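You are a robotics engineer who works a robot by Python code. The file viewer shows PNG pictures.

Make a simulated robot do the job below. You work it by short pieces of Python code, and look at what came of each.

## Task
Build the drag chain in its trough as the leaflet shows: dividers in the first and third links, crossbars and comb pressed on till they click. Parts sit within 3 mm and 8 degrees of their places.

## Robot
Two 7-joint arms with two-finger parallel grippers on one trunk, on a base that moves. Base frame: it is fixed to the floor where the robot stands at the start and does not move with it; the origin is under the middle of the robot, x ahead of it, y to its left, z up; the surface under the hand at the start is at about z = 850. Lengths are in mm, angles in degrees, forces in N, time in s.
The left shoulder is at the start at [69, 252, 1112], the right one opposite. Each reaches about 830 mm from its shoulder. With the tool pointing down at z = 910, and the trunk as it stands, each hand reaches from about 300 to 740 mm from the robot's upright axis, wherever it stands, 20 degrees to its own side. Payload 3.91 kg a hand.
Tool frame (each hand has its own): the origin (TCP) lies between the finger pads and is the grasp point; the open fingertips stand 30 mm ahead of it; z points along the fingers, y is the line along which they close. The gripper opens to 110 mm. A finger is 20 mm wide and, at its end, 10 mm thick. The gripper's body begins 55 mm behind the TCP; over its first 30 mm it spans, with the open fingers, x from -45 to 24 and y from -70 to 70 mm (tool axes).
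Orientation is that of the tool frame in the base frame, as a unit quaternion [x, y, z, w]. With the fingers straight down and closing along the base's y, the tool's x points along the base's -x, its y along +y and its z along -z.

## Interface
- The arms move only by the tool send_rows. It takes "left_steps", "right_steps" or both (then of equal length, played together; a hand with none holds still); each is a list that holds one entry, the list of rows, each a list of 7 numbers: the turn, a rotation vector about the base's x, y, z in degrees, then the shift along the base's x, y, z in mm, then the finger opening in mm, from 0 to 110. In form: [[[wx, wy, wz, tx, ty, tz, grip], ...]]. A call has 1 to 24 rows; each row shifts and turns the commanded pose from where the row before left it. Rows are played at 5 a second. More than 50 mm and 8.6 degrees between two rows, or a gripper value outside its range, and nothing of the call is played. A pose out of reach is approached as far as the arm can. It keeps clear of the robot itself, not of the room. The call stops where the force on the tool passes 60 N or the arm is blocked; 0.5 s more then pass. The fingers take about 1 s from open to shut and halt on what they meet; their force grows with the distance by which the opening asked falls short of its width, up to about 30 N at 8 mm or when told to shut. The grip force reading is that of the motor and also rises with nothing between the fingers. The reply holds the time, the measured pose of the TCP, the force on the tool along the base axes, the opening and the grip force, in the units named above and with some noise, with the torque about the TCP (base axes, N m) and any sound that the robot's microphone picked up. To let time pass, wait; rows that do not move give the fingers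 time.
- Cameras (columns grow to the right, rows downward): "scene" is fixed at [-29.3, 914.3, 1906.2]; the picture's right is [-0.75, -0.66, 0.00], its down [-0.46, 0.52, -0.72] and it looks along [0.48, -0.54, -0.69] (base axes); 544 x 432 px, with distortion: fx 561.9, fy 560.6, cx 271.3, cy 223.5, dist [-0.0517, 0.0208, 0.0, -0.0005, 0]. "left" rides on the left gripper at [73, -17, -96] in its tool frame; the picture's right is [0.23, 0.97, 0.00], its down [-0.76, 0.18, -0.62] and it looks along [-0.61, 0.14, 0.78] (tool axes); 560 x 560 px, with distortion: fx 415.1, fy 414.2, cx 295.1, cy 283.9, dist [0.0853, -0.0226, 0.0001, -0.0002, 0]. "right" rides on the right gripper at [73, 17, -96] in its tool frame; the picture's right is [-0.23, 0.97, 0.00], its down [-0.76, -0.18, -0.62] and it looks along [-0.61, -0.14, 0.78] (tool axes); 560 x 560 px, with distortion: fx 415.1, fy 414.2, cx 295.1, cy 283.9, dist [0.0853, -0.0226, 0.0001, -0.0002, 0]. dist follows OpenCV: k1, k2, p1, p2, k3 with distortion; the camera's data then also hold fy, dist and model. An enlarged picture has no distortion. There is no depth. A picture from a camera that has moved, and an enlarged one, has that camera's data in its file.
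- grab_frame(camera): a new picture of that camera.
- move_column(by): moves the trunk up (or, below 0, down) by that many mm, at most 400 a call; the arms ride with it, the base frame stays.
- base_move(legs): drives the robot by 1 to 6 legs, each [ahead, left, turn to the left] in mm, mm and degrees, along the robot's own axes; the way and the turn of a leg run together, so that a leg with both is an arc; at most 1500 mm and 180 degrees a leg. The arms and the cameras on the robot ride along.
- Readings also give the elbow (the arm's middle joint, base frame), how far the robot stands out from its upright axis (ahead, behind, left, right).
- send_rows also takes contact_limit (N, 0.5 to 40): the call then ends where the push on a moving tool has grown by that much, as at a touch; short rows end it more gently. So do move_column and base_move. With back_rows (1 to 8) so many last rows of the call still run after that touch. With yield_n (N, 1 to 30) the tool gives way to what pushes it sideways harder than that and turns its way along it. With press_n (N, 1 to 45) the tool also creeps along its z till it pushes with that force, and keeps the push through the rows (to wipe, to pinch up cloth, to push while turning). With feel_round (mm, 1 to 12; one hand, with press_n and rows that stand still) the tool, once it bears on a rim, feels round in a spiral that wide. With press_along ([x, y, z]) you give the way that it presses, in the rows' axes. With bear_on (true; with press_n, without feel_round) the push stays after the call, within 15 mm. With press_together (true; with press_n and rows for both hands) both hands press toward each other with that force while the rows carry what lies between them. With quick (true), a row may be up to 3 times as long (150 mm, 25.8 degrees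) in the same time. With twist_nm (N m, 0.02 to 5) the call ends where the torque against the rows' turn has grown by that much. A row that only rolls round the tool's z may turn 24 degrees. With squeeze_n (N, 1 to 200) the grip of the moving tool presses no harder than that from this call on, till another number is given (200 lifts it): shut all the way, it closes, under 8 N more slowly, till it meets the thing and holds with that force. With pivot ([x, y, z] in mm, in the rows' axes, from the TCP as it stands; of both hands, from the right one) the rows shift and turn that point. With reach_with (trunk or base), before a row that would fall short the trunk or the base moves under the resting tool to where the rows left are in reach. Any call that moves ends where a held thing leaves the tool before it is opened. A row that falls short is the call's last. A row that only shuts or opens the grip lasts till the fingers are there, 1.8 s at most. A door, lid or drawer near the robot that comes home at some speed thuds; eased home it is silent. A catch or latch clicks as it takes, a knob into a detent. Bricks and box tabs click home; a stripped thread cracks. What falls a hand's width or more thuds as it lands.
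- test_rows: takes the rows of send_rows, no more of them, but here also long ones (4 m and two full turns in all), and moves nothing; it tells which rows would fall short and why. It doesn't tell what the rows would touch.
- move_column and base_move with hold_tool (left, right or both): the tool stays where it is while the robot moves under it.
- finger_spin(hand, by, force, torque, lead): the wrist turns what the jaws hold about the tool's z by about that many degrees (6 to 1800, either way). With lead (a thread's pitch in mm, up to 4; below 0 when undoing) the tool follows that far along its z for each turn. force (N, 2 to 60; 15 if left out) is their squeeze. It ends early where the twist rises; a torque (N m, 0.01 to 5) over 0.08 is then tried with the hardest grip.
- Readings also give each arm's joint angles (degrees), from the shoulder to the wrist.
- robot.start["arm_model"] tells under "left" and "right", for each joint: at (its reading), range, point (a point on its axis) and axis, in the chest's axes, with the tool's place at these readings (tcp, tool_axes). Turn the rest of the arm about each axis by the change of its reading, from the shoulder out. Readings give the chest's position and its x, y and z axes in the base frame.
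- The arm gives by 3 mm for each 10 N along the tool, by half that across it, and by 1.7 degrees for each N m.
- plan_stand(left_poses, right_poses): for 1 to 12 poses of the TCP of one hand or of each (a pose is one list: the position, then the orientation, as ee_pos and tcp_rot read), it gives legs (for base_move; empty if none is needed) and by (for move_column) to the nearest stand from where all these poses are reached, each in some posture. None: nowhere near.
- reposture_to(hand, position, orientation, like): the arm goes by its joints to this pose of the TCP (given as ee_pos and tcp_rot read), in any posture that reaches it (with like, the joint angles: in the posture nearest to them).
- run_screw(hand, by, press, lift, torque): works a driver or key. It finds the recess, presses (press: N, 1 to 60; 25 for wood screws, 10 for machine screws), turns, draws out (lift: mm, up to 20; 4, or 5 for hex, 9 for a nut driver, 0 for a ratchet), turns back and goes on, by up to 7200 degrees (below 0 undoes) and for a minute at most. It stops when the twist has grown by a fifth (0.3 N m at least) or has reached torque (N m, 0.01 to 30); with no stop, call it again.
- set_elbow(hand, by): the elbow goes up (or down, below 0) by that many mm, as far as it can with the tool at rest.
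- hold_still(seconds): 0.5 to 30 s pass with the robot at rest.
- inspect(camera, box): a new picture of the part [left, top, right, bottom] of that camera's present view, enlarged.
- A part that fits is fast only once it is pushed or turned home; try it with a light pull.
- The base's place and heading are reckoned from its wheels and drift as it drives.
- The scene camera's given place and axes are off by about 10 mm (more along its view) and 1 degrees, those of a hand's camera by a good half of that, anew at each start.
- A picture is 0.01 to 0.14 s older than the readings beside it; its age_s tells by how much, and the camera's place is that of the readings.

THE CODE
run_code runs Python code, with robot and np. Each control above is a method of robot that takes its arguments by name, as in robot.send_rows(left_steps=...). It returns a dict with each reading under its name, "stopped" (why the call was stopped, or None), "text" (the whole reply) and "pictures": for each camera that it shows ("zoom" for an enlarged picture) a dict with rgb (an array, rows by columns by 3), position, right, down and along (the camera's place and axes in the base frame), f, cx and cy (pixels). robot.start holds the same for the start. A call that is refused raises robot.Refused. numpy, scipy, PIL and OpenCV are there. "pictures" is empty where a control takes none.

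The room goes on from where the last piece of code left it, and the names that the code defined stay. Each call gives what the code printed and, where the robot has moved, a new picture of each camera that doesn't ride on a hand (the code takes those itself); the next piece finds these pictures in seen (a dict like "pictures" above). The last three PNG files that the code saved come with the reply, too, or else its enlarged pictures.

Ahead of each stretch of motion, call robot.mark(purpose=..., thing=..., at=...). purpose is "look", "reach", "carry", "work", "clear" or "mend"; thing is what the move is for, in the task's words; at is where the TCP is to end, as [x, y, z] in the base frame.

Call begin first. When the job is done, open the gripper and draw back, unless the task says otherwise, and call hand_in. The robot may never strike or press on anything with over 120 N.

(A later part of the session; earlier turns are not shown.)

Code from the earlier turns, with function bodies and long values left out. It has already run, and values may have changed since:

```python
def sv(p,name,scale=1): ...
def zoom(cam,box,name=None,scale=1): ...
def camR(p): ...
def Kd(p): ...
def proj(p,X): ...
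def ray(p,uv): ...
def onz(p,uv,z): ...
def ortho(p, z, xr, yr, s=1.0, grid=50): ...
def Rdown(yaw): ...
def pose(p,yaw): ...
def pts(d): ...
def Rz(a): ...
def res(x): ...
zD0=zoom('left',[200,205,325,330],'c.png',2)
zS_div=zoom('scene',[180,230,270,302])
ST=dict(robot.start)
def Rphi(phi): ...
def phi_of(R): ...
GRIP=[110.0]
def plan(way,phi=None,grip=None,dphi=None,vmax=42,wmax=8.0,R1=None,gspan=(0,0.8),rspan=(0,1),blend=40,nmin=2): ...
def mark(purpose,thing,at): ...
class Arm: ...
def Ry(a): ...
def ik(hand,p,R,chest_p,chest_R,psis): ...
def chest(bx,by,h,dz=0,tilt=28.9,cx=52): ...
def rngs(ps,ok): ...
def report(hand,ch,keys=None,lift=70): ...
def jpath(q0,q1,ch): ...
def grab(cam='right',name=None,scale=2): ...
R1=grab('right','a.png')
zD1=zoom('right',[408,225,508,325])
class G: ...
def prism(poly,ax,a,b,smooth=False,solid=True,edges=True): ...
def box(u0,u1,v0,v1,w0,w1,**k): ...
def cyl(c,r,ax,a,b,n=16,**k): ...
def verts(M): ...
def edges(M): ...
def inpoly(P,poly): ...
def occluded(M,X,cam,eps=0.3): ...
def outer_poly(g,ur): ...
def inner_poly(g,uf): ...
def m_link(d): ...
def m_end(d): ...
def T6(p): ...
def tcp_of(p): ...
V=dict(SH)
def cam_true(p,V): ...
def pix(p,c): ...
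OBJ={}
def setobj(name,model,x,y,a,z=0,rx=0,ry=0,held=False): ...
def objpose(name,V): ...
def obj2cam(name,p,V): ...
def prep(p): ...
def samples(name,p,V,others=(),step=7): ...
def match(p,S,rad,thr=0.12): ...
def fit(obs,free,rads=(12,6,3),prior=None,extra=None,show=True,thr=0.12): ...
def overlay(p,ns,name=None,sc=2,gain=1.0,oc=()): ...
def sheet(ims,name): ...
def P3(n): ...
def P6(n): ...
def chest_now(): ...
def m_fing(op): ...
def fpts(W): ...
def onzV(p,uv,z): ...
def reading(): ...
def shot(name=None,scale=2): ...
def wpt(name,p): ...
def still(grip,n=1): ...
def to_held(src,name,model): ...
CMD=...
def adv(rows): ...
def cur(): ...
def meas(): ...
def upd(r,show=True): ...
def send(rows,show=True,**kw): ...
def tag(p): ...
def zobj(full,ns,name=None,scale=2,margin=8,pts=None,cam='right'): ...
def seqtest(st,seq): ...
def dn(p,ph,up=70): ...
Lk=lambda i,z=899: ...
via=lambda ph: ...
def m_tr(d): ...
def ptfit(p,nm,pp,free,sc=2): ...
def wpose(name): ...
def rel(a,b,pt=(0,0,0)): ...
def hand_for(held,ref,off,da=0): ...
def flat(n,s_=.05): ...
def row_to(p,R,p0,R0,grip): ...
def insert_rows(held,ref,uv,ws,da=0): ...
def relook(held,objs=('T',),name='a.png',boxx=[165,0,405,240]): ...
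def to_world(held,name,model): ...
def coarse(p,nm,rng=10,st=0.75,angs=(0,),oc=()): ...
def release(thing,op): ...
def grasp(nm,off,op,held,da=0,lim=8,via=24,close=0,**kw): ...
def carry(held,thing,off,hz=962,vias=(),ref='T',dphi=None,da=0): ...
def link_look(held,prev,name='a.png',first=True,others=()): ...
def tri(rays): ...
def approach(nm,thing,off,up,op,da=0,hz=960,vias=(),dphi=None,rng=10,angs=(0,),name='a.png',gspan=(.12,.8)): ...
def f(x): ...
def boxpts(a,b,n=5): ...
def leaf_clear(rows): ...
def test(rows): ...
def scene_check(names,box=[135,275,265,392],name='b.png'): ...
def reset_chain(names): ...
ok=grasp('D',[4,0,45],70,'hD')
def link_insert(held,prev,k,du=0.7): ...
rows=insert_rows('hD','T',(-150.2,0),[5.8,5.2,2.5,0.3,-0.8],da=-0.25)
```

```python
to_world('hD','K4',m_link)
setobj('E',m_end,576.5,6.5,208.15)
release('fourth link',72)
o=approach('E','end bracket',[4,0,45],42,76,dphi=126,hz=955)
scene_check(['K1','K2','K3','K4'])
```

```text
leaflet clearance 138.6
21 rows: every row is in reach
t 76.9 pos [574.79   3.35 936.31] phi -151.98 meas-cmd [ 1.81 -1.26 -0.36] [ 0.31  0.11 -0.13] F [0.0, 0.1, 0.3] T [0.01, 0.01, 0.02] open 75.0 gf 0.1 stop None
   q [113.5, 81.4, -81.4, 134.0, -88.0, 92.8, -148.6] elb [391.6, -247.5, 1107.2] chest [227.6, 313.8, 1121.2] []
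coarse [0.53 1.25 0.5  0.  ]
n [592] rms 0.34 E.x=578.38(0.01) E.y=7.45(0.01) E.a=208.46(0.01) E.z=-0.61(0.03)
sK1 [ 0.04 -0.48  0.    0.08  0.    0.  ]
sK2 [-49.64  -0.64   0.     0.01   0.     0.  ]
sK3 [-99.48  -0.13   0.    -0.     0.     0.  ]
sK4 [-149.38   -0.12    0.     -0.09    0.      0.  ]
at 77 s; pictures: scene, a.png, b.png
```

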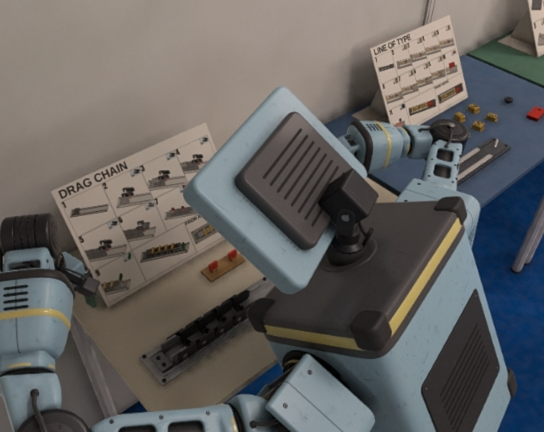

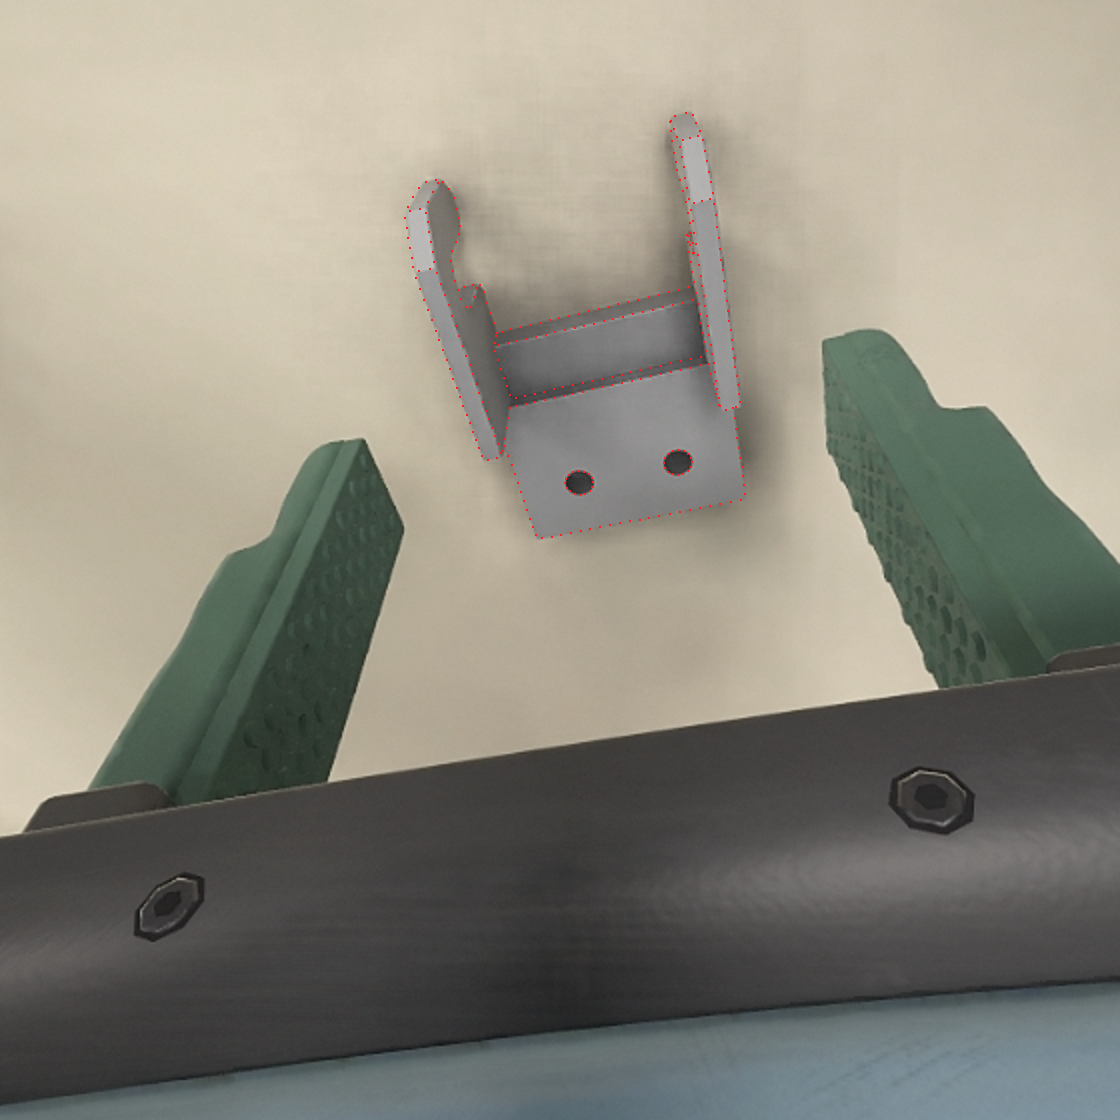

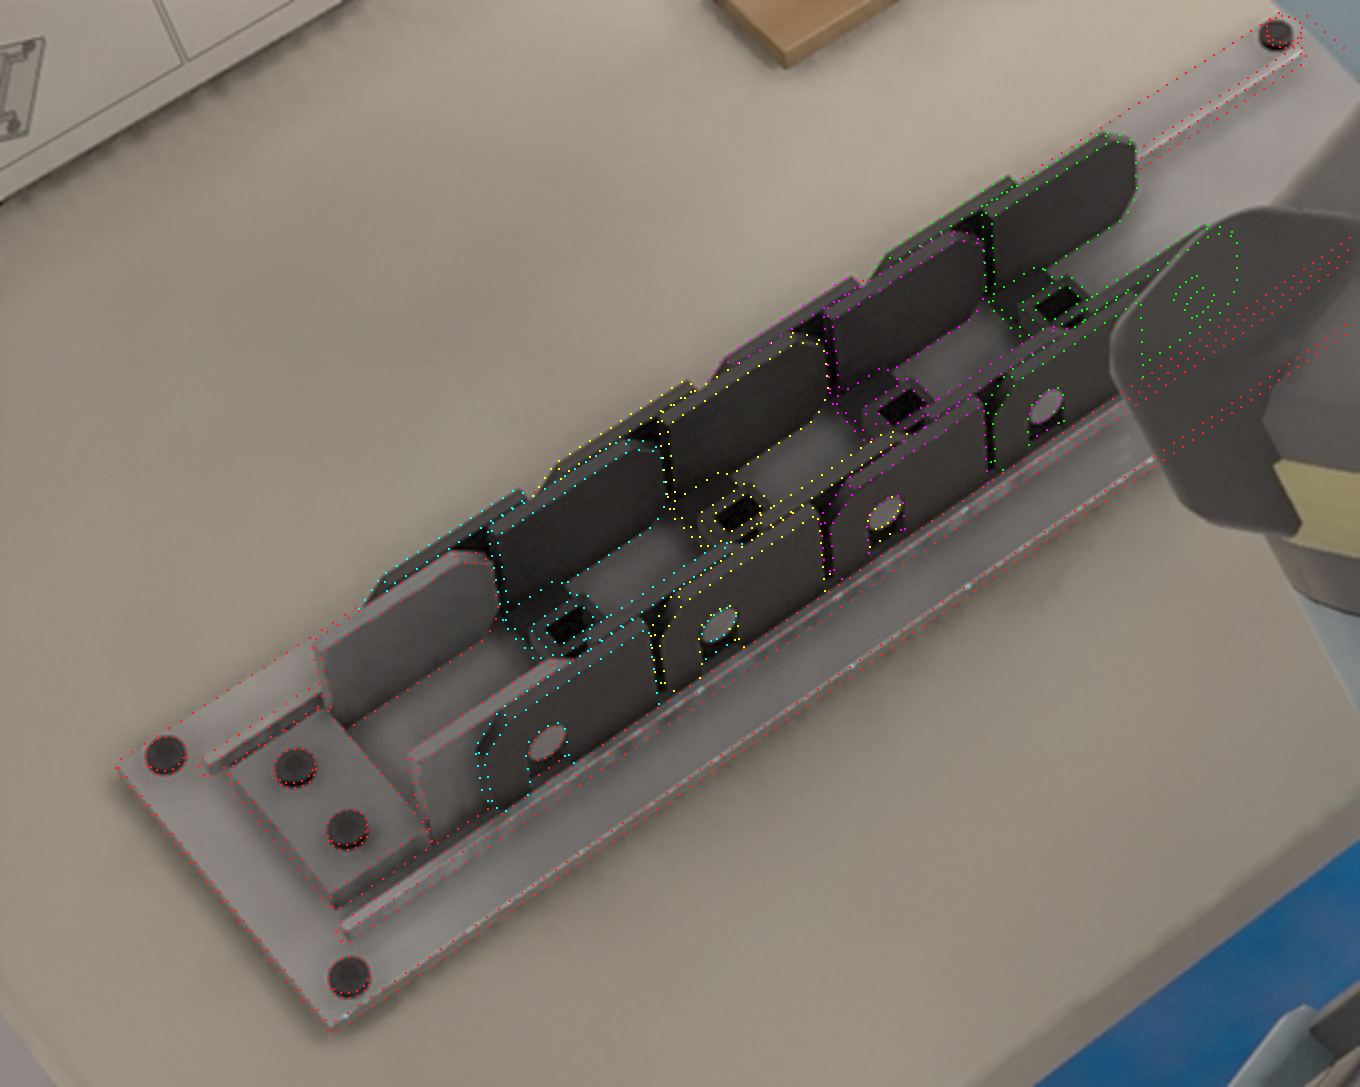

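```python
def reset_chain(names,k=0.8):
    CMD[0]=CMD[0]+k*(ST['meas'][0]-CMD[0])
    setobj('T',m_tr,573.35,469.5,82.2,z=3.0)
    for n_ in names:
        r_=rel('s'+n_,'T1'); c=wpt('T',r_[:3]); setobj(n_,OBJ[n_]['model'],c[0],c[1],V['T.a']+r_[3],z=V['T.z'])
ok=grasp('E',[4,0,45],70,'hE')
if ok:
    reset_chain(['K1','K2','K3','K4'])
    r=carry('hE','end bracket',[-199.6,0,37],dphi=-126,hz=955)
    if r and not r['stopped']: o=link_look('hE','K4',others=['K3'])
```

```text
t 79.3 pos [576.74   4.08 893.97] phi -151.57 meas-cmd [ 1.88 -1.47 -0.09] [ 0.18  0.21 -0.02] F [1.0, 0.1, 0.2] T [-0.03, 0.04, -0.04] open 68.9 gf 0.0 stop None
   q [107.9, 80.7, -84.4, 133.3, -94.5, 87.4, -148.9] elb [394.5, -245.9, 1098.2] chest [227.6, 313.8, 1121.3] []
n [321] rms 0.32 E.x=578.22(0.03) E.y=6.77(0.01) E.a=208.29(0.03) E.z=-0.39(0.04)
t 80.4 pos [576.75   4.01 893.88] phi -151.57 meas-cmd [ 1.89 -1.53 -0.18] [ 0.18  0.21 -0.03] F [0.0, 0.3, 0.0] T [0.0, 0.02, -0.01] open 52.2 gf 29.8 stop None
   q [107.9, 80.7, -84.4, 133.3, -94.5, 87.4, -148.9] elb [394.5, -245.9, 1098.2] chest [227.6, 313.8, 1121.3] ['right_mean force: [0.16, -0.41, -0.25]']
n [591] rms 0.33 hE.x=-3.71(0.01) hE.y=0.31(0.01) hE.z=-44.75(0.02) hE.a=-0.13(0.01) hE.p=0.26(0.02) hE.q=0.39(0.02)
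leaflet clearance 132.9
21 rows: every row is in reach
t 85.1 pos [545.96 277.28 934.93] phi 82.07 meas-cmd [-0.86  2.17  0.49] [ 0.32 -0.29 -0.27] F [-0.7, 0.3, -0.3] T [-0.01, -0.03, 0.03] open 52.2 gf 29.9 stop None
   q [118.8, 28.6, -87.6, 127.1, -89.4, 91.4, 23.1] elb [595.2, -30.2, 1114.0] chest [227.6, 313.7, 1121.3] []
coarse [ 0.66  1.5  -1.5   0.  ]
n [647, 473, 123, 64, 262, 602, 134, 156] rms 0.42 K4.x=554.52(0.01) K4.y=319.68(0.01) K4.z=2.87(0.02) K4.a=82.23(0.01) K4.p=0.14(0.01) K4.q=0.05(0.02) hE.x=-3.70(0.01) hE.y=0.33(0.01) hE.z=-44.58(0.01) hE.a=-0.25(0.01) hE.p=0.33(0.01) hE.q=0.15(0.02) T.x=574.08(0.06) T.y=467.71(0.08) T.z=2.92(0.08) T.a=82.47(0.02) T.p=-0.00(0.02) T.q=0.01(0.02) K3.x=561.28(0.03) K3.y=369.08(0.02) K3.a=82.27(0.04) K3.z=2.75(0.10)
held vs prev [-48.63   1.81  37.26  -0.14  -0.07  -0.29] at slot [-23.63   1.75  37.39] 
held vs T [-197.91    1.92   37.24   -0.39    0.07   -0.25] prev vs T [-149.32   -0.01   -0.06   -0.24    0.14    0.04]
at 85 s; pictures: scene, a.png
```

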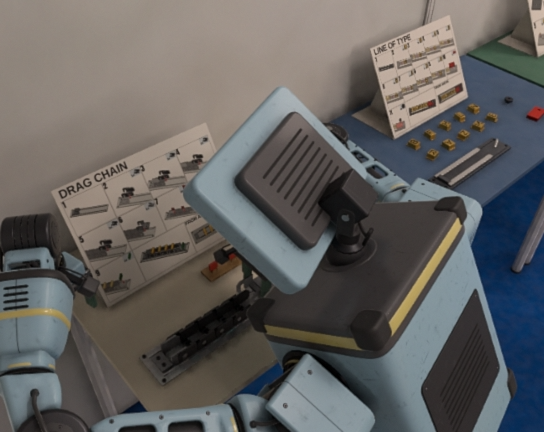

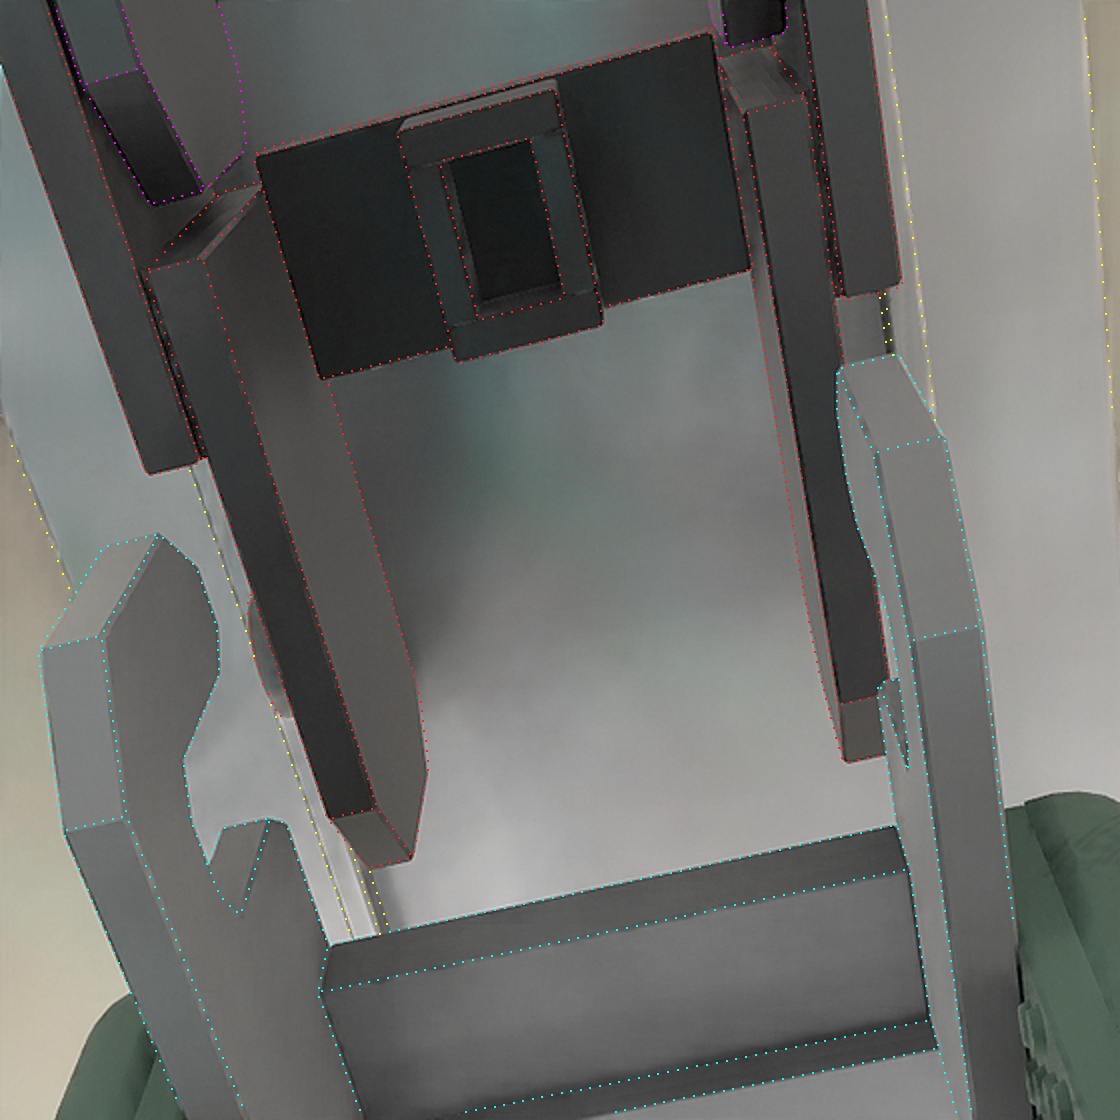

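```python
send(insert_rows('hE','K4',(-49.8,0),[36.2,35.3],da=0.1))
o=link_look('hE','K4',others=['K3'])
e=rel('hE','K4',(25,0,0))
if abs(e[1])<0.7 and abs(e[0]+25)<1.5:
    r=link_insert('hE','K4',4,du=0.4)
    o=link_look('hE','K4',others=['K3'])
```

```text
t 85.7 pos [547.72 275.56 933.38] phi 82.16 meas-cmd [-0.8   1.63  0.91] [ 0.32 -0.02 -0.42] F [0.4, -0.4, -0.6] T [-0.02, 0.0, -0.06] open 52.2 gf 29.6 stop None
   q [118.6, 28.9, -87.8, 126.6, -89.2, 91.5, 22.4] elb [597.8, -29.7, 1111.7] chest [227.7, 313.8, 1121.3] []
coarse [0.67 0.   0.5  0.  ]
n [673, 480, 138, 58, 254, 603, 128, 186] rms 0.42 K4.x=554.38(0.01) K4.y=320.26(0.01) K4.z=2.40(0.02) K4.a=82.43(0.01) K4.p=0.02(0.01) K4.q=0.05(0.02) hE.x=-3.70(0.01) hE.y=0.32(0.01) hE.z=-44.57(0.02) hE.a=-0.26(0.01) hE.p=0.31(0.01) hE.q=0.09(0.02) T.x=574.80(0.08) T.y=468.36(0.07) T.z=2.61(0.08) T.a=82.25(0.03) T.p=-0.01(0.02) T.q=0.01(0.02) K3.x=560.91(0.04) K3.y=369.66(0.02) K3.a=82.47(0.04) K3.z=2.24(0.11)
held vs prev [-50.36  -0.13  35.77  -0.11   0.11  -0.06] at slot [-25.36  -0.18  35.8 ] 
held vs T [-199.83   -0.05   35.59    0.07    0.13   -0.02] prev vs T [-149.5     0.26   -0.22    0.18    0.03    0.05]
t 87.0 pos [547.9  276.4  931.51] phi 82.19 meas-cmd [-0.54  2.19 35.82] [ 0.2  -0.11 -0.31] F [0.5, -1.5, 0.1] T [0.02, -0.01, 0.02] open 52.2 gf 29.9 stop stopped in row 4 (right hand): the force on the tool changed by as much as was asked; the commanded pose now lies on the row's line, as far along as the tool got
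   q [118.5, 28.6, -87.9, 126.4, -89.6, 91.6, 22.4] elb [595.4, -31.4, 1112.1] chest [227.4, 313.8, 1121.3] ["stopped in row 4 (right hand): the force on the tool changed by as much as was asked; the commanded pose now lies on the row's line, as far along as the tool got"]
coarse [ 0.66 -2.5   1.    0.  ]
n [551, 478, 114, 54, 238, 608, 86, 165] rms 0.43 K4.x=552.11(0.01) K4.y=321.54(0.01) K4.z=3.15(0.02) K4.a=81.90(0.01) K4.p=0.05(0.02) K4.q=0.02(0.02) hE.x=-3.70(0.01) hE.y=0.31(0.01) hE.z=-44.57(0.02) hE.a=-0.26(0.01) hE.p=0.29(0.02) hE.q=0.08(0.02) T.x=573.95(0.08) T.y=469.64(0.07) T.z=3.80(0.08) T.a=81.97(0.03) T.p=-0.01(0.02) T.q=0.01(0.02) K3.x=559.05(0.04) K3.y=370.94(0.02) K3.a=82.37(0.04) K3.z=3.17(0.11)
held vs prev [-48.96  -2.13  34.1    0.35  -0.06   0.03] at slot [-23.96  -1.98  34.09] 
held vs T [-198.66   -1.15   33.45    0.27   -0.      0.04] prev vs T [-149.7     0.94   -0.66   -0.08    0.06    0.01]
at 87 s; pictures: scene, a.png
```

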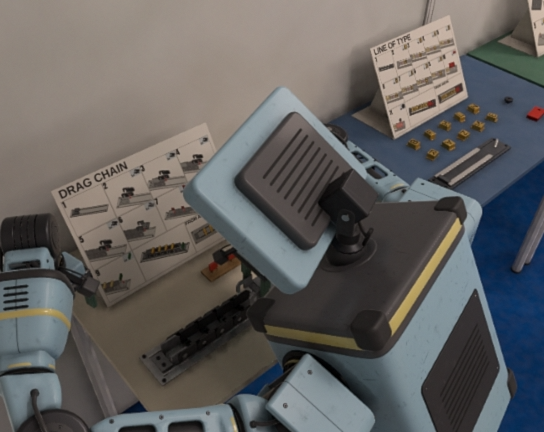

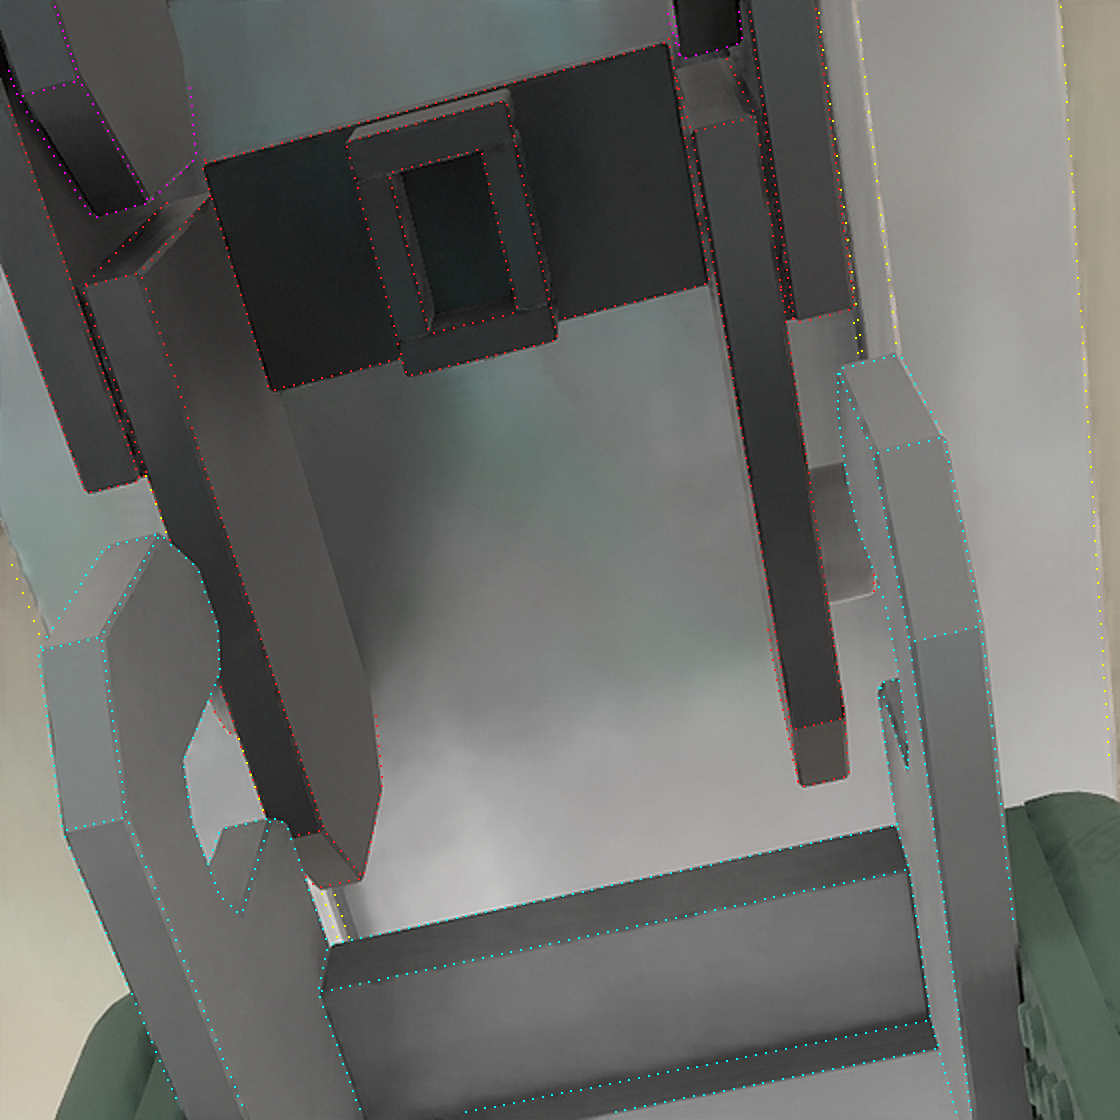

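```python
send(insert_rows('hE','K4',(-49.8,-0.8),[34.9])+[row_to(*hand_for('hE','K4',[-49.9,0,34.4]),*hand_for('hE','K4',[-49.8,-0.8,34.9]),0)])
o=link_look('hE','K4',others=['K3'])
e=rel('hE','K4',(25,0,0))
if abs(e[1])<0.4:
    send(insert_rows('hE','K4',(rel('hE','K4')[0],e[1]*0.3),[e[2]-1,e[2]-2,e[2]-3],da=rel('hE','K4')[3]))
    o=link_look('hE','K4',others=['K3'])
```

```text
t 87.5 pos [545.4  276.02 931.91] phi 82.22 meas-cmd [-0.32  0.27  0.1 ] [ 0.24 -0.18  0.06] F [0.0, 0.2, -0.4] T [0.01, 0.0, 0.02] open 52.2 gf 29.8 stop None
   q [118.5, 28.7, -87.8, 127.0, -89.5, 91.7, 22.9] elb [594.2, -28.5, 1110.8] chest [227.5, 313.7, 1121.3] []
coarse [0.67 1.   0.5  0.  ]
n [668, 478, 104, 48, 267, 605, 118, 167] rms 0.41 K4.x=552.88(0.01) K4.y=321.92(0.01) K4.z=2.63(0.02) K4.a=81.58(0.01) K4.p=0.11(0.01) K4.q=0.04(0.02) hE.x=-3.71(0.01) hE.y=0.31(0.01) hE.z=-44.59(0.01) hE.a=-0.25(0.01) hE.p=0.31(0.01) hE.q=0.12(0.02) T.x=574.36(0.06) T.y=470.08(0.08) T.z=2.50(0.07) T.a=82.17(0.02) T.p=0.01(0.02) T.q=0.00(0.02) K3.x=560.38(0.04) K3.y=371.26(0.02) K3.a=82.02(0.04) K3.z=2.55(0.10)
held vs prev [-50.41   0.48  34.89   0.32  -0.04   0.02] at slot [-25.41   0.63  34.88] 
held vs T [-200.08    2.04   35.05   -0.27    0.06    0.06] prev vs T [-149.7     1.1     0.13   -0.59    0.11    0.04]
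at 88 s; pictures: scene, a.png
```

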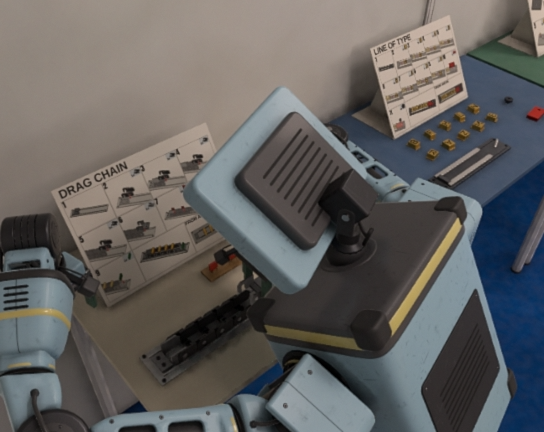

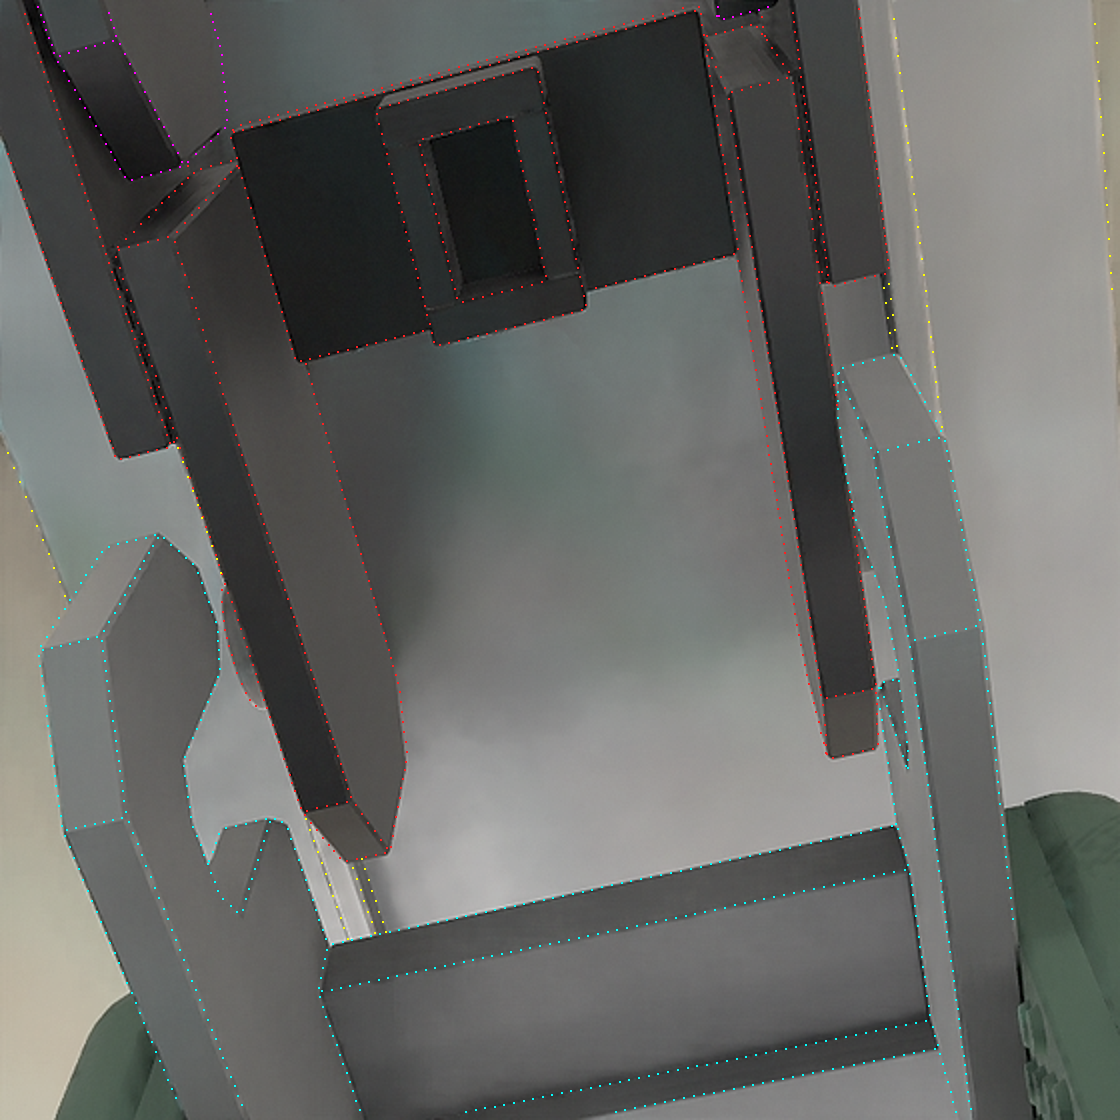

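```python
send(insert_rows('hE','K4',(-50.2,0.05),[34.5,33.8,33,32],da=0.25))
o=link_look('hE','K4',others=['K3'])
```

```text
t 88.7 pos [546.61 275.03 927.95] phi 82.26 meas-cmd [ 0.4  -0.84 -0.97] [ 0.17 -0.25  0.17] F [0.2, 0.0, -0.8] T [0.0, 0.02, 0.01] open 52.2 gf 29.9 stop None
   q [118.1, 28.8, -88.1, 126.9, -90.1, 91.5, 22.8] elb [597.8, -29.8, 1111.3] chest [227.6, 313.8, 1121.3] []
coarse [0.62 0.   0.5  0.  ]
n [672, 476, 80, 57, 284, 604, 103, 156] rms 0.42 K4.x=552.91(0.01) K4.y=322.26(0.01) K4.z=3.63(0.02) K4.a=81.87(0.01) K4.p=0.12(0.01) K4.q=0.04(0.02) hE.x=-3.70(0.01) hE.y=0.32(0.01) hE.z=-44.58(0.02) hE.a=-0.26(0.01) hE.p=0.31(0.02) hE.q=0.11(0.02) T.x=574.40(0.07) T.y=470.52(0.08) T.z=3.44(0.08) T.a=82.08(0.02) T.p=0.00(0.02) T.q=-0.00(0.02) K3.x=560.28(0.04) K3.y=371.68(0.02) K3.a=81.86(0.04) K3.z=3.52(0.10)
held vs prev [-50.54   0.29  31.    -0.05  -0.01  -0.01] at slot [-25.54   0.27  31.  ] 
held vs T [-200.32    1.26   31.23   -0.25    0.11    0.03] prev vs T [-149.81    0.85    0.19   -0.21    0.12    0.05]
at 89 s; pictures: scene, a.png
```

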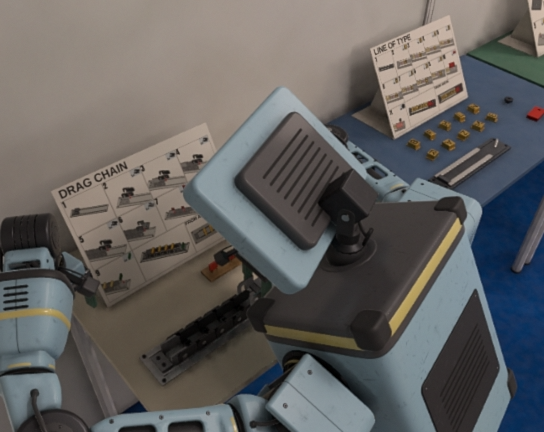

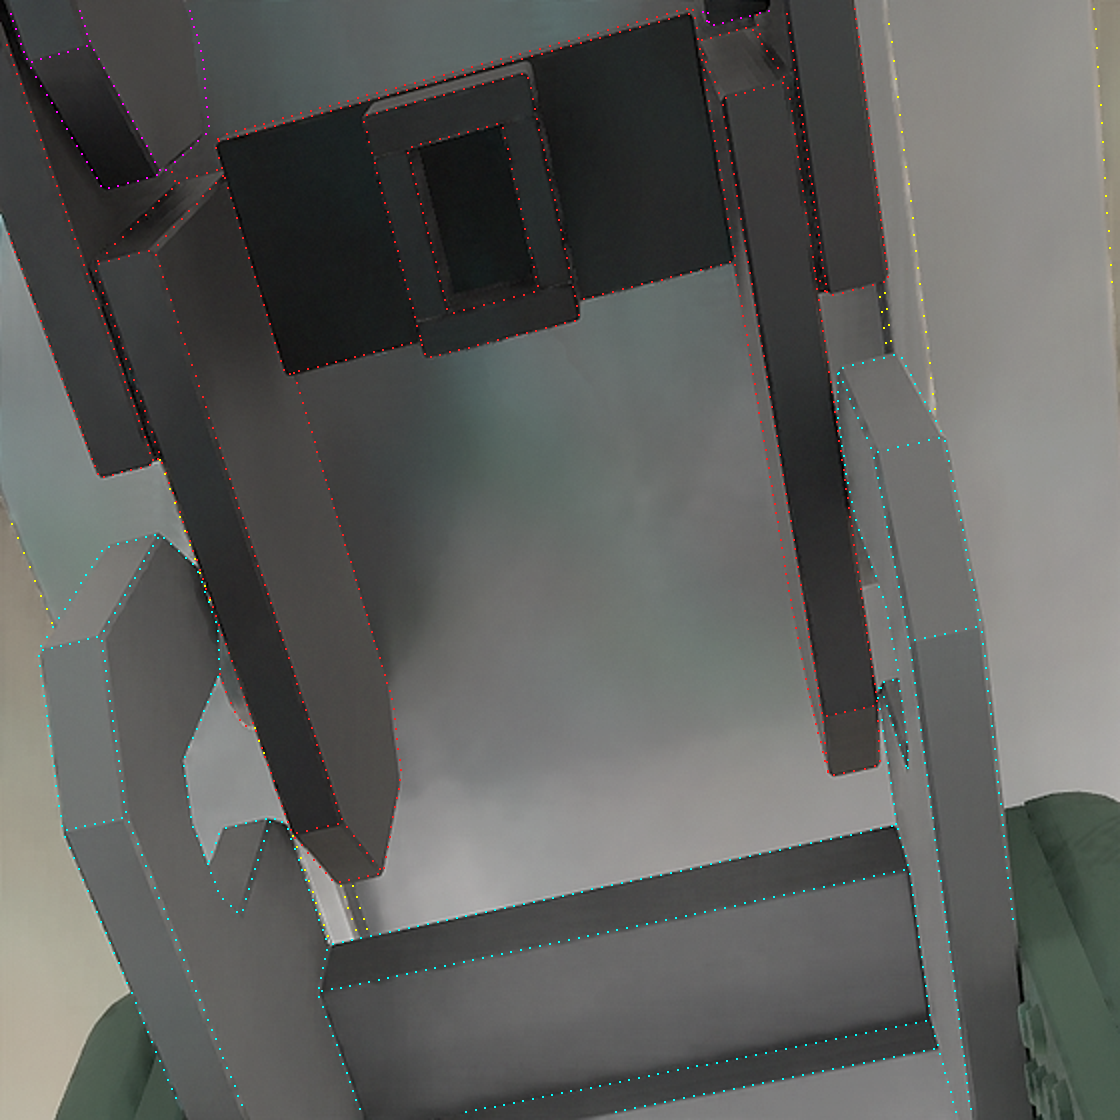

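```python
r=send(insert_rows('hE','T',(-199.6,0),[25,20,10,7.5,6,4.5,2.5,0.3,-1.0]),contact_limit=6)
o=link_look('hE','K4',others=['K3'])
overlay(o[0],['hE','K4','T'],'b.png')
```

```text
t 91.0 pos [547.09 276.34 897.85] phi 82.10 meas-cmd [-0.36 -0.06  1.16] [-0.03 -0.06 -0.24] F [0.6, -0.9, 1.1] T [-0.07, 0.01, 0.01] open 52.2 gf 30.0 stop None
   q [114.9, 28.5, -90.9, 126.2, -94.8, 89.8, 22.4] elb [597.1, -28.9, 1094.5] chest [227.4, 313.7, 1121.3] []
coarse [0.54 0.5  0.5  0.  ]
n [676, 289, 51, 26, 443, 433, 145, 287] rms 0.47 K4.x=553.46(0.01) K4.y=322.54(0.01) K4.z=2.80(0.02) K4.a=82.15(0.01) K4.p=0.02(0.02) K4.q=0.03(0.02) hE.x=-3.91(0.01) hE.y=0.33(0.01) hE.z=-44.81(0.02) hE.a=-0.25(0.01) hE.p=0.37(0.03) hE.q=0.16(0.03) T.x=573.88(0.04) T.y=471.17(0.07) T.z=1.73(0.09) T.a=82.33(0.01) T.p=0.00(0.02) T.q=0.02(0.02) K3.x=560.76(0.06) K3.y=371.75(0.02) K3.a=81.57(0.05) K3.z=2.86(0.14)
held vs prev [-50.35  -0.26  -0.62  -0.06   0.04   0.02] at slot [-25.35  -0.29  -0.63] 
held vs T [-200.37    0.27    0.41   -0.24    0.06    0.03] prev vs T [-150.02    0.38    1.02   -0.18    0.02    0.01]
at 91 s; pictures: scene, a.png, b.png
```

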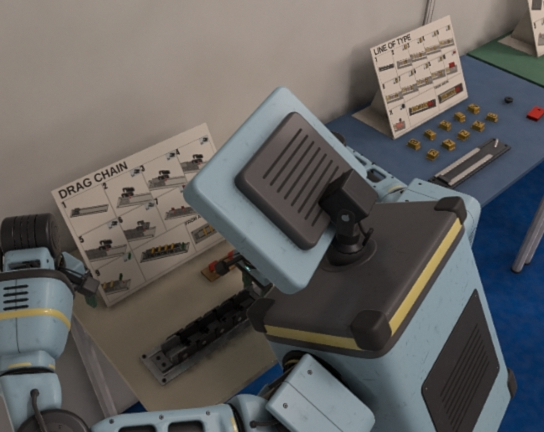

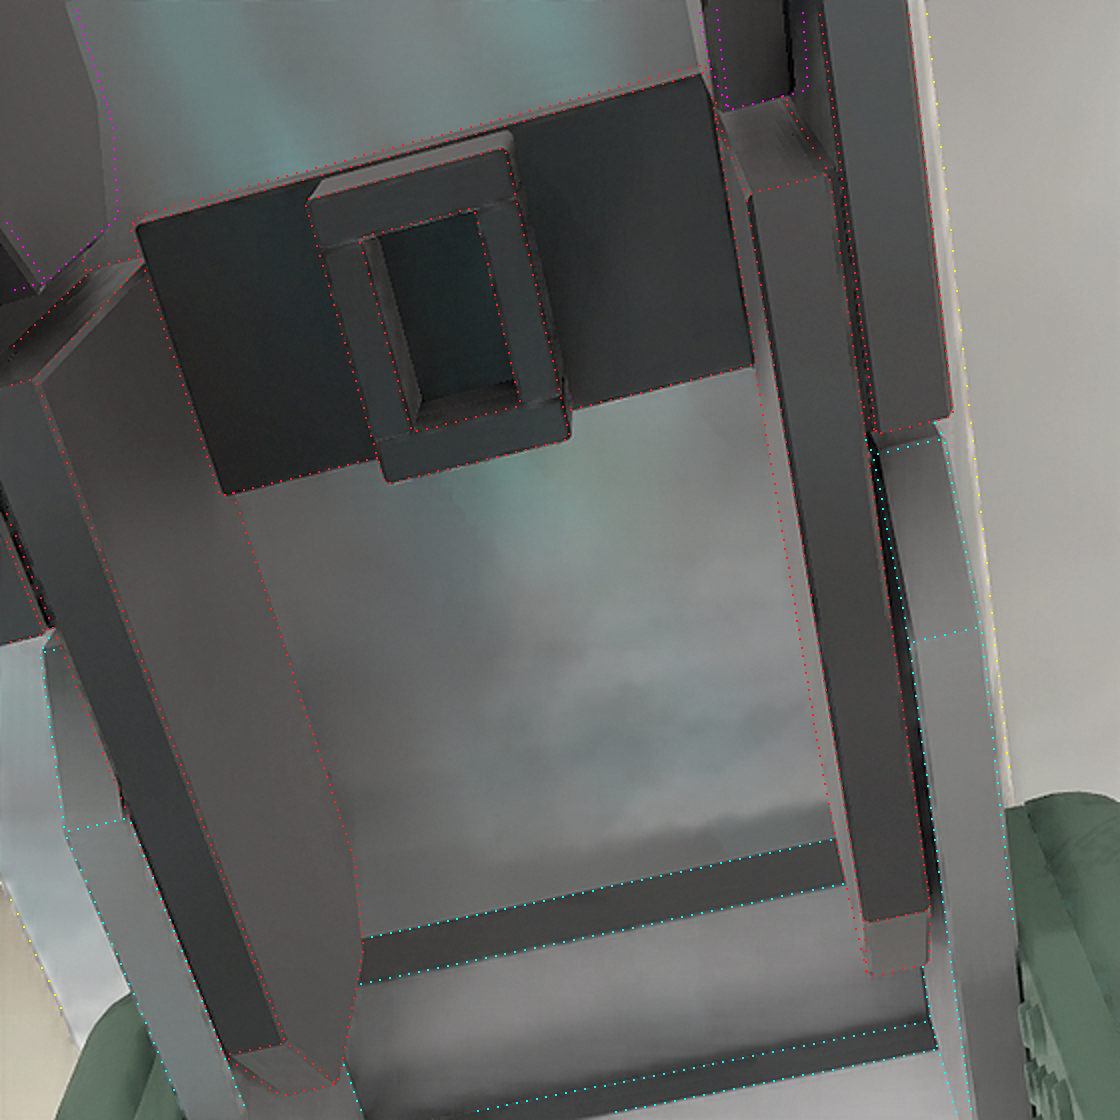

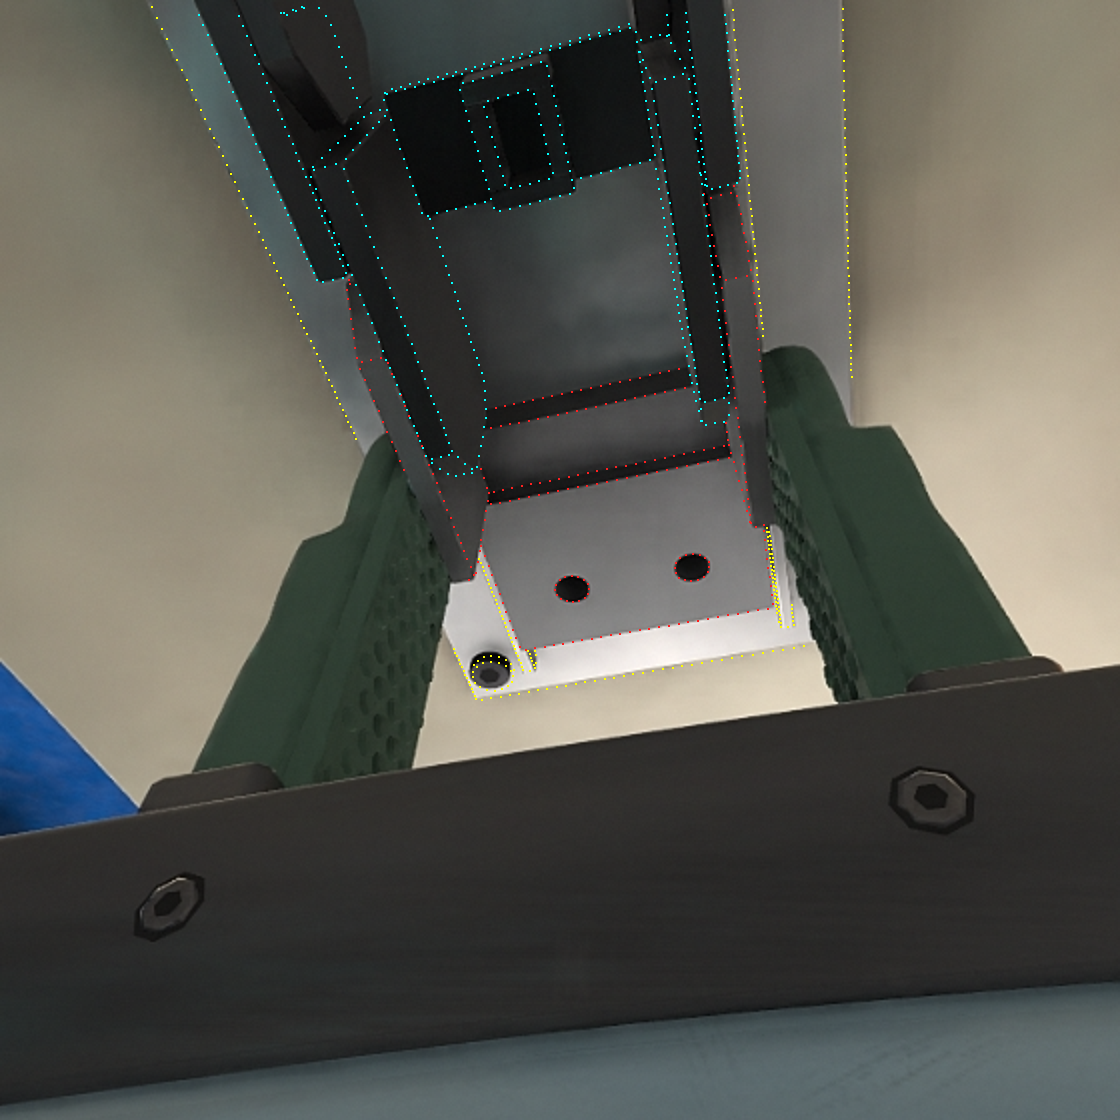

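```python
to_world('hE','K5',m_end)
V.update(d_l=12,d_w=3,d_t=9,d_h=29,d_tl=5,d_tw=3,h_l=56,h_w=22,h_h=8,h_s=29)
def m_div(d):
    g=G(d); return [box(-g.d_l,g.d_l,-g.d_w,g.d_w,g.d_t,g.d_h),box(-g.d_tl,g.d_tl,-g.d_tw,g.d_tw,0,g.d_t)]
def m_hold(d):
    g=G(d); return [box(-g.h_l,g.h_l,-g.h_w,g.h_w,0,g.h_h)]+[box(s_*g.h_s-g.sl,s_*g.h_s+g.sl,-g.sw,g.sw,g.h_h,g.h_h+8) for s_ in (1,-1)]
sv(zD1,'b.png',2)
c=onz(zD0,np.array([[148,312],[1031,573],[905,828],[64,594]])/2,858); print(c,c.mean(0))
print(onz(zD0,np.array([[181,620],[384,673],[374,710],[173,657],[691,762],[880,811],[864,847],[678,795]])/2,887))
setobj('Hd',m_hold,686,252,82.3); coarse(R1,'Hd',rng=8,st=1); fit([(zD1,['Hd'])],P3('Hd')+['h_l','h_w','h_h','h_s'],rads=(10,6,3),prior={k:(V[k],1) for k in ['h_l','h_w','h_h','h_s']})
for n_,s_ in (('V1',1),('V2',-1)):
    c=wpt('Hd',[s_*V['h_s'],0,0]); setobj(n_,m_div,c[0],c[1],V['Hd.a'],z=V['h_h'])
sheet([overlay(zD1,['Hd','V1','V2'],sc=1.5),overlay(zS_div,['Hd','V1','V2'],sc=1.5)],'a.png')
```

```text
[[658.62 203.05 858.  ]
 [671.23 311.62 858.  ]
 [714.13 306.44 858.  ]
 [701.46 197.78 858.  ]] [686.36 254.73 858.  ]
[[679.28 213.47 887.  ]
 [681.51 236.91 887.  ]
 [687.12 236.63 887.  ]
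 [684.75 213.23 887.  ]
 [686.28 273.65 887.  ]
 [688.44 296.77 887.  ]
 [694.29 296.23 887.  ]
 [691.51 273.19 887.  ]]
coarse [ 0.59  3.   -7.    0.  ]
n [271] rms 0.24 Hd.x=689.95(0.02) Hd.y=245.58(0.02) Hd.a=82.27(0.02) h_l=56.02(0.02) h_w=22.07(0.01) h_h=6.87(0.03) h_s=29.23(0.02)
at 91 s; pictures: b.png, a.png
```

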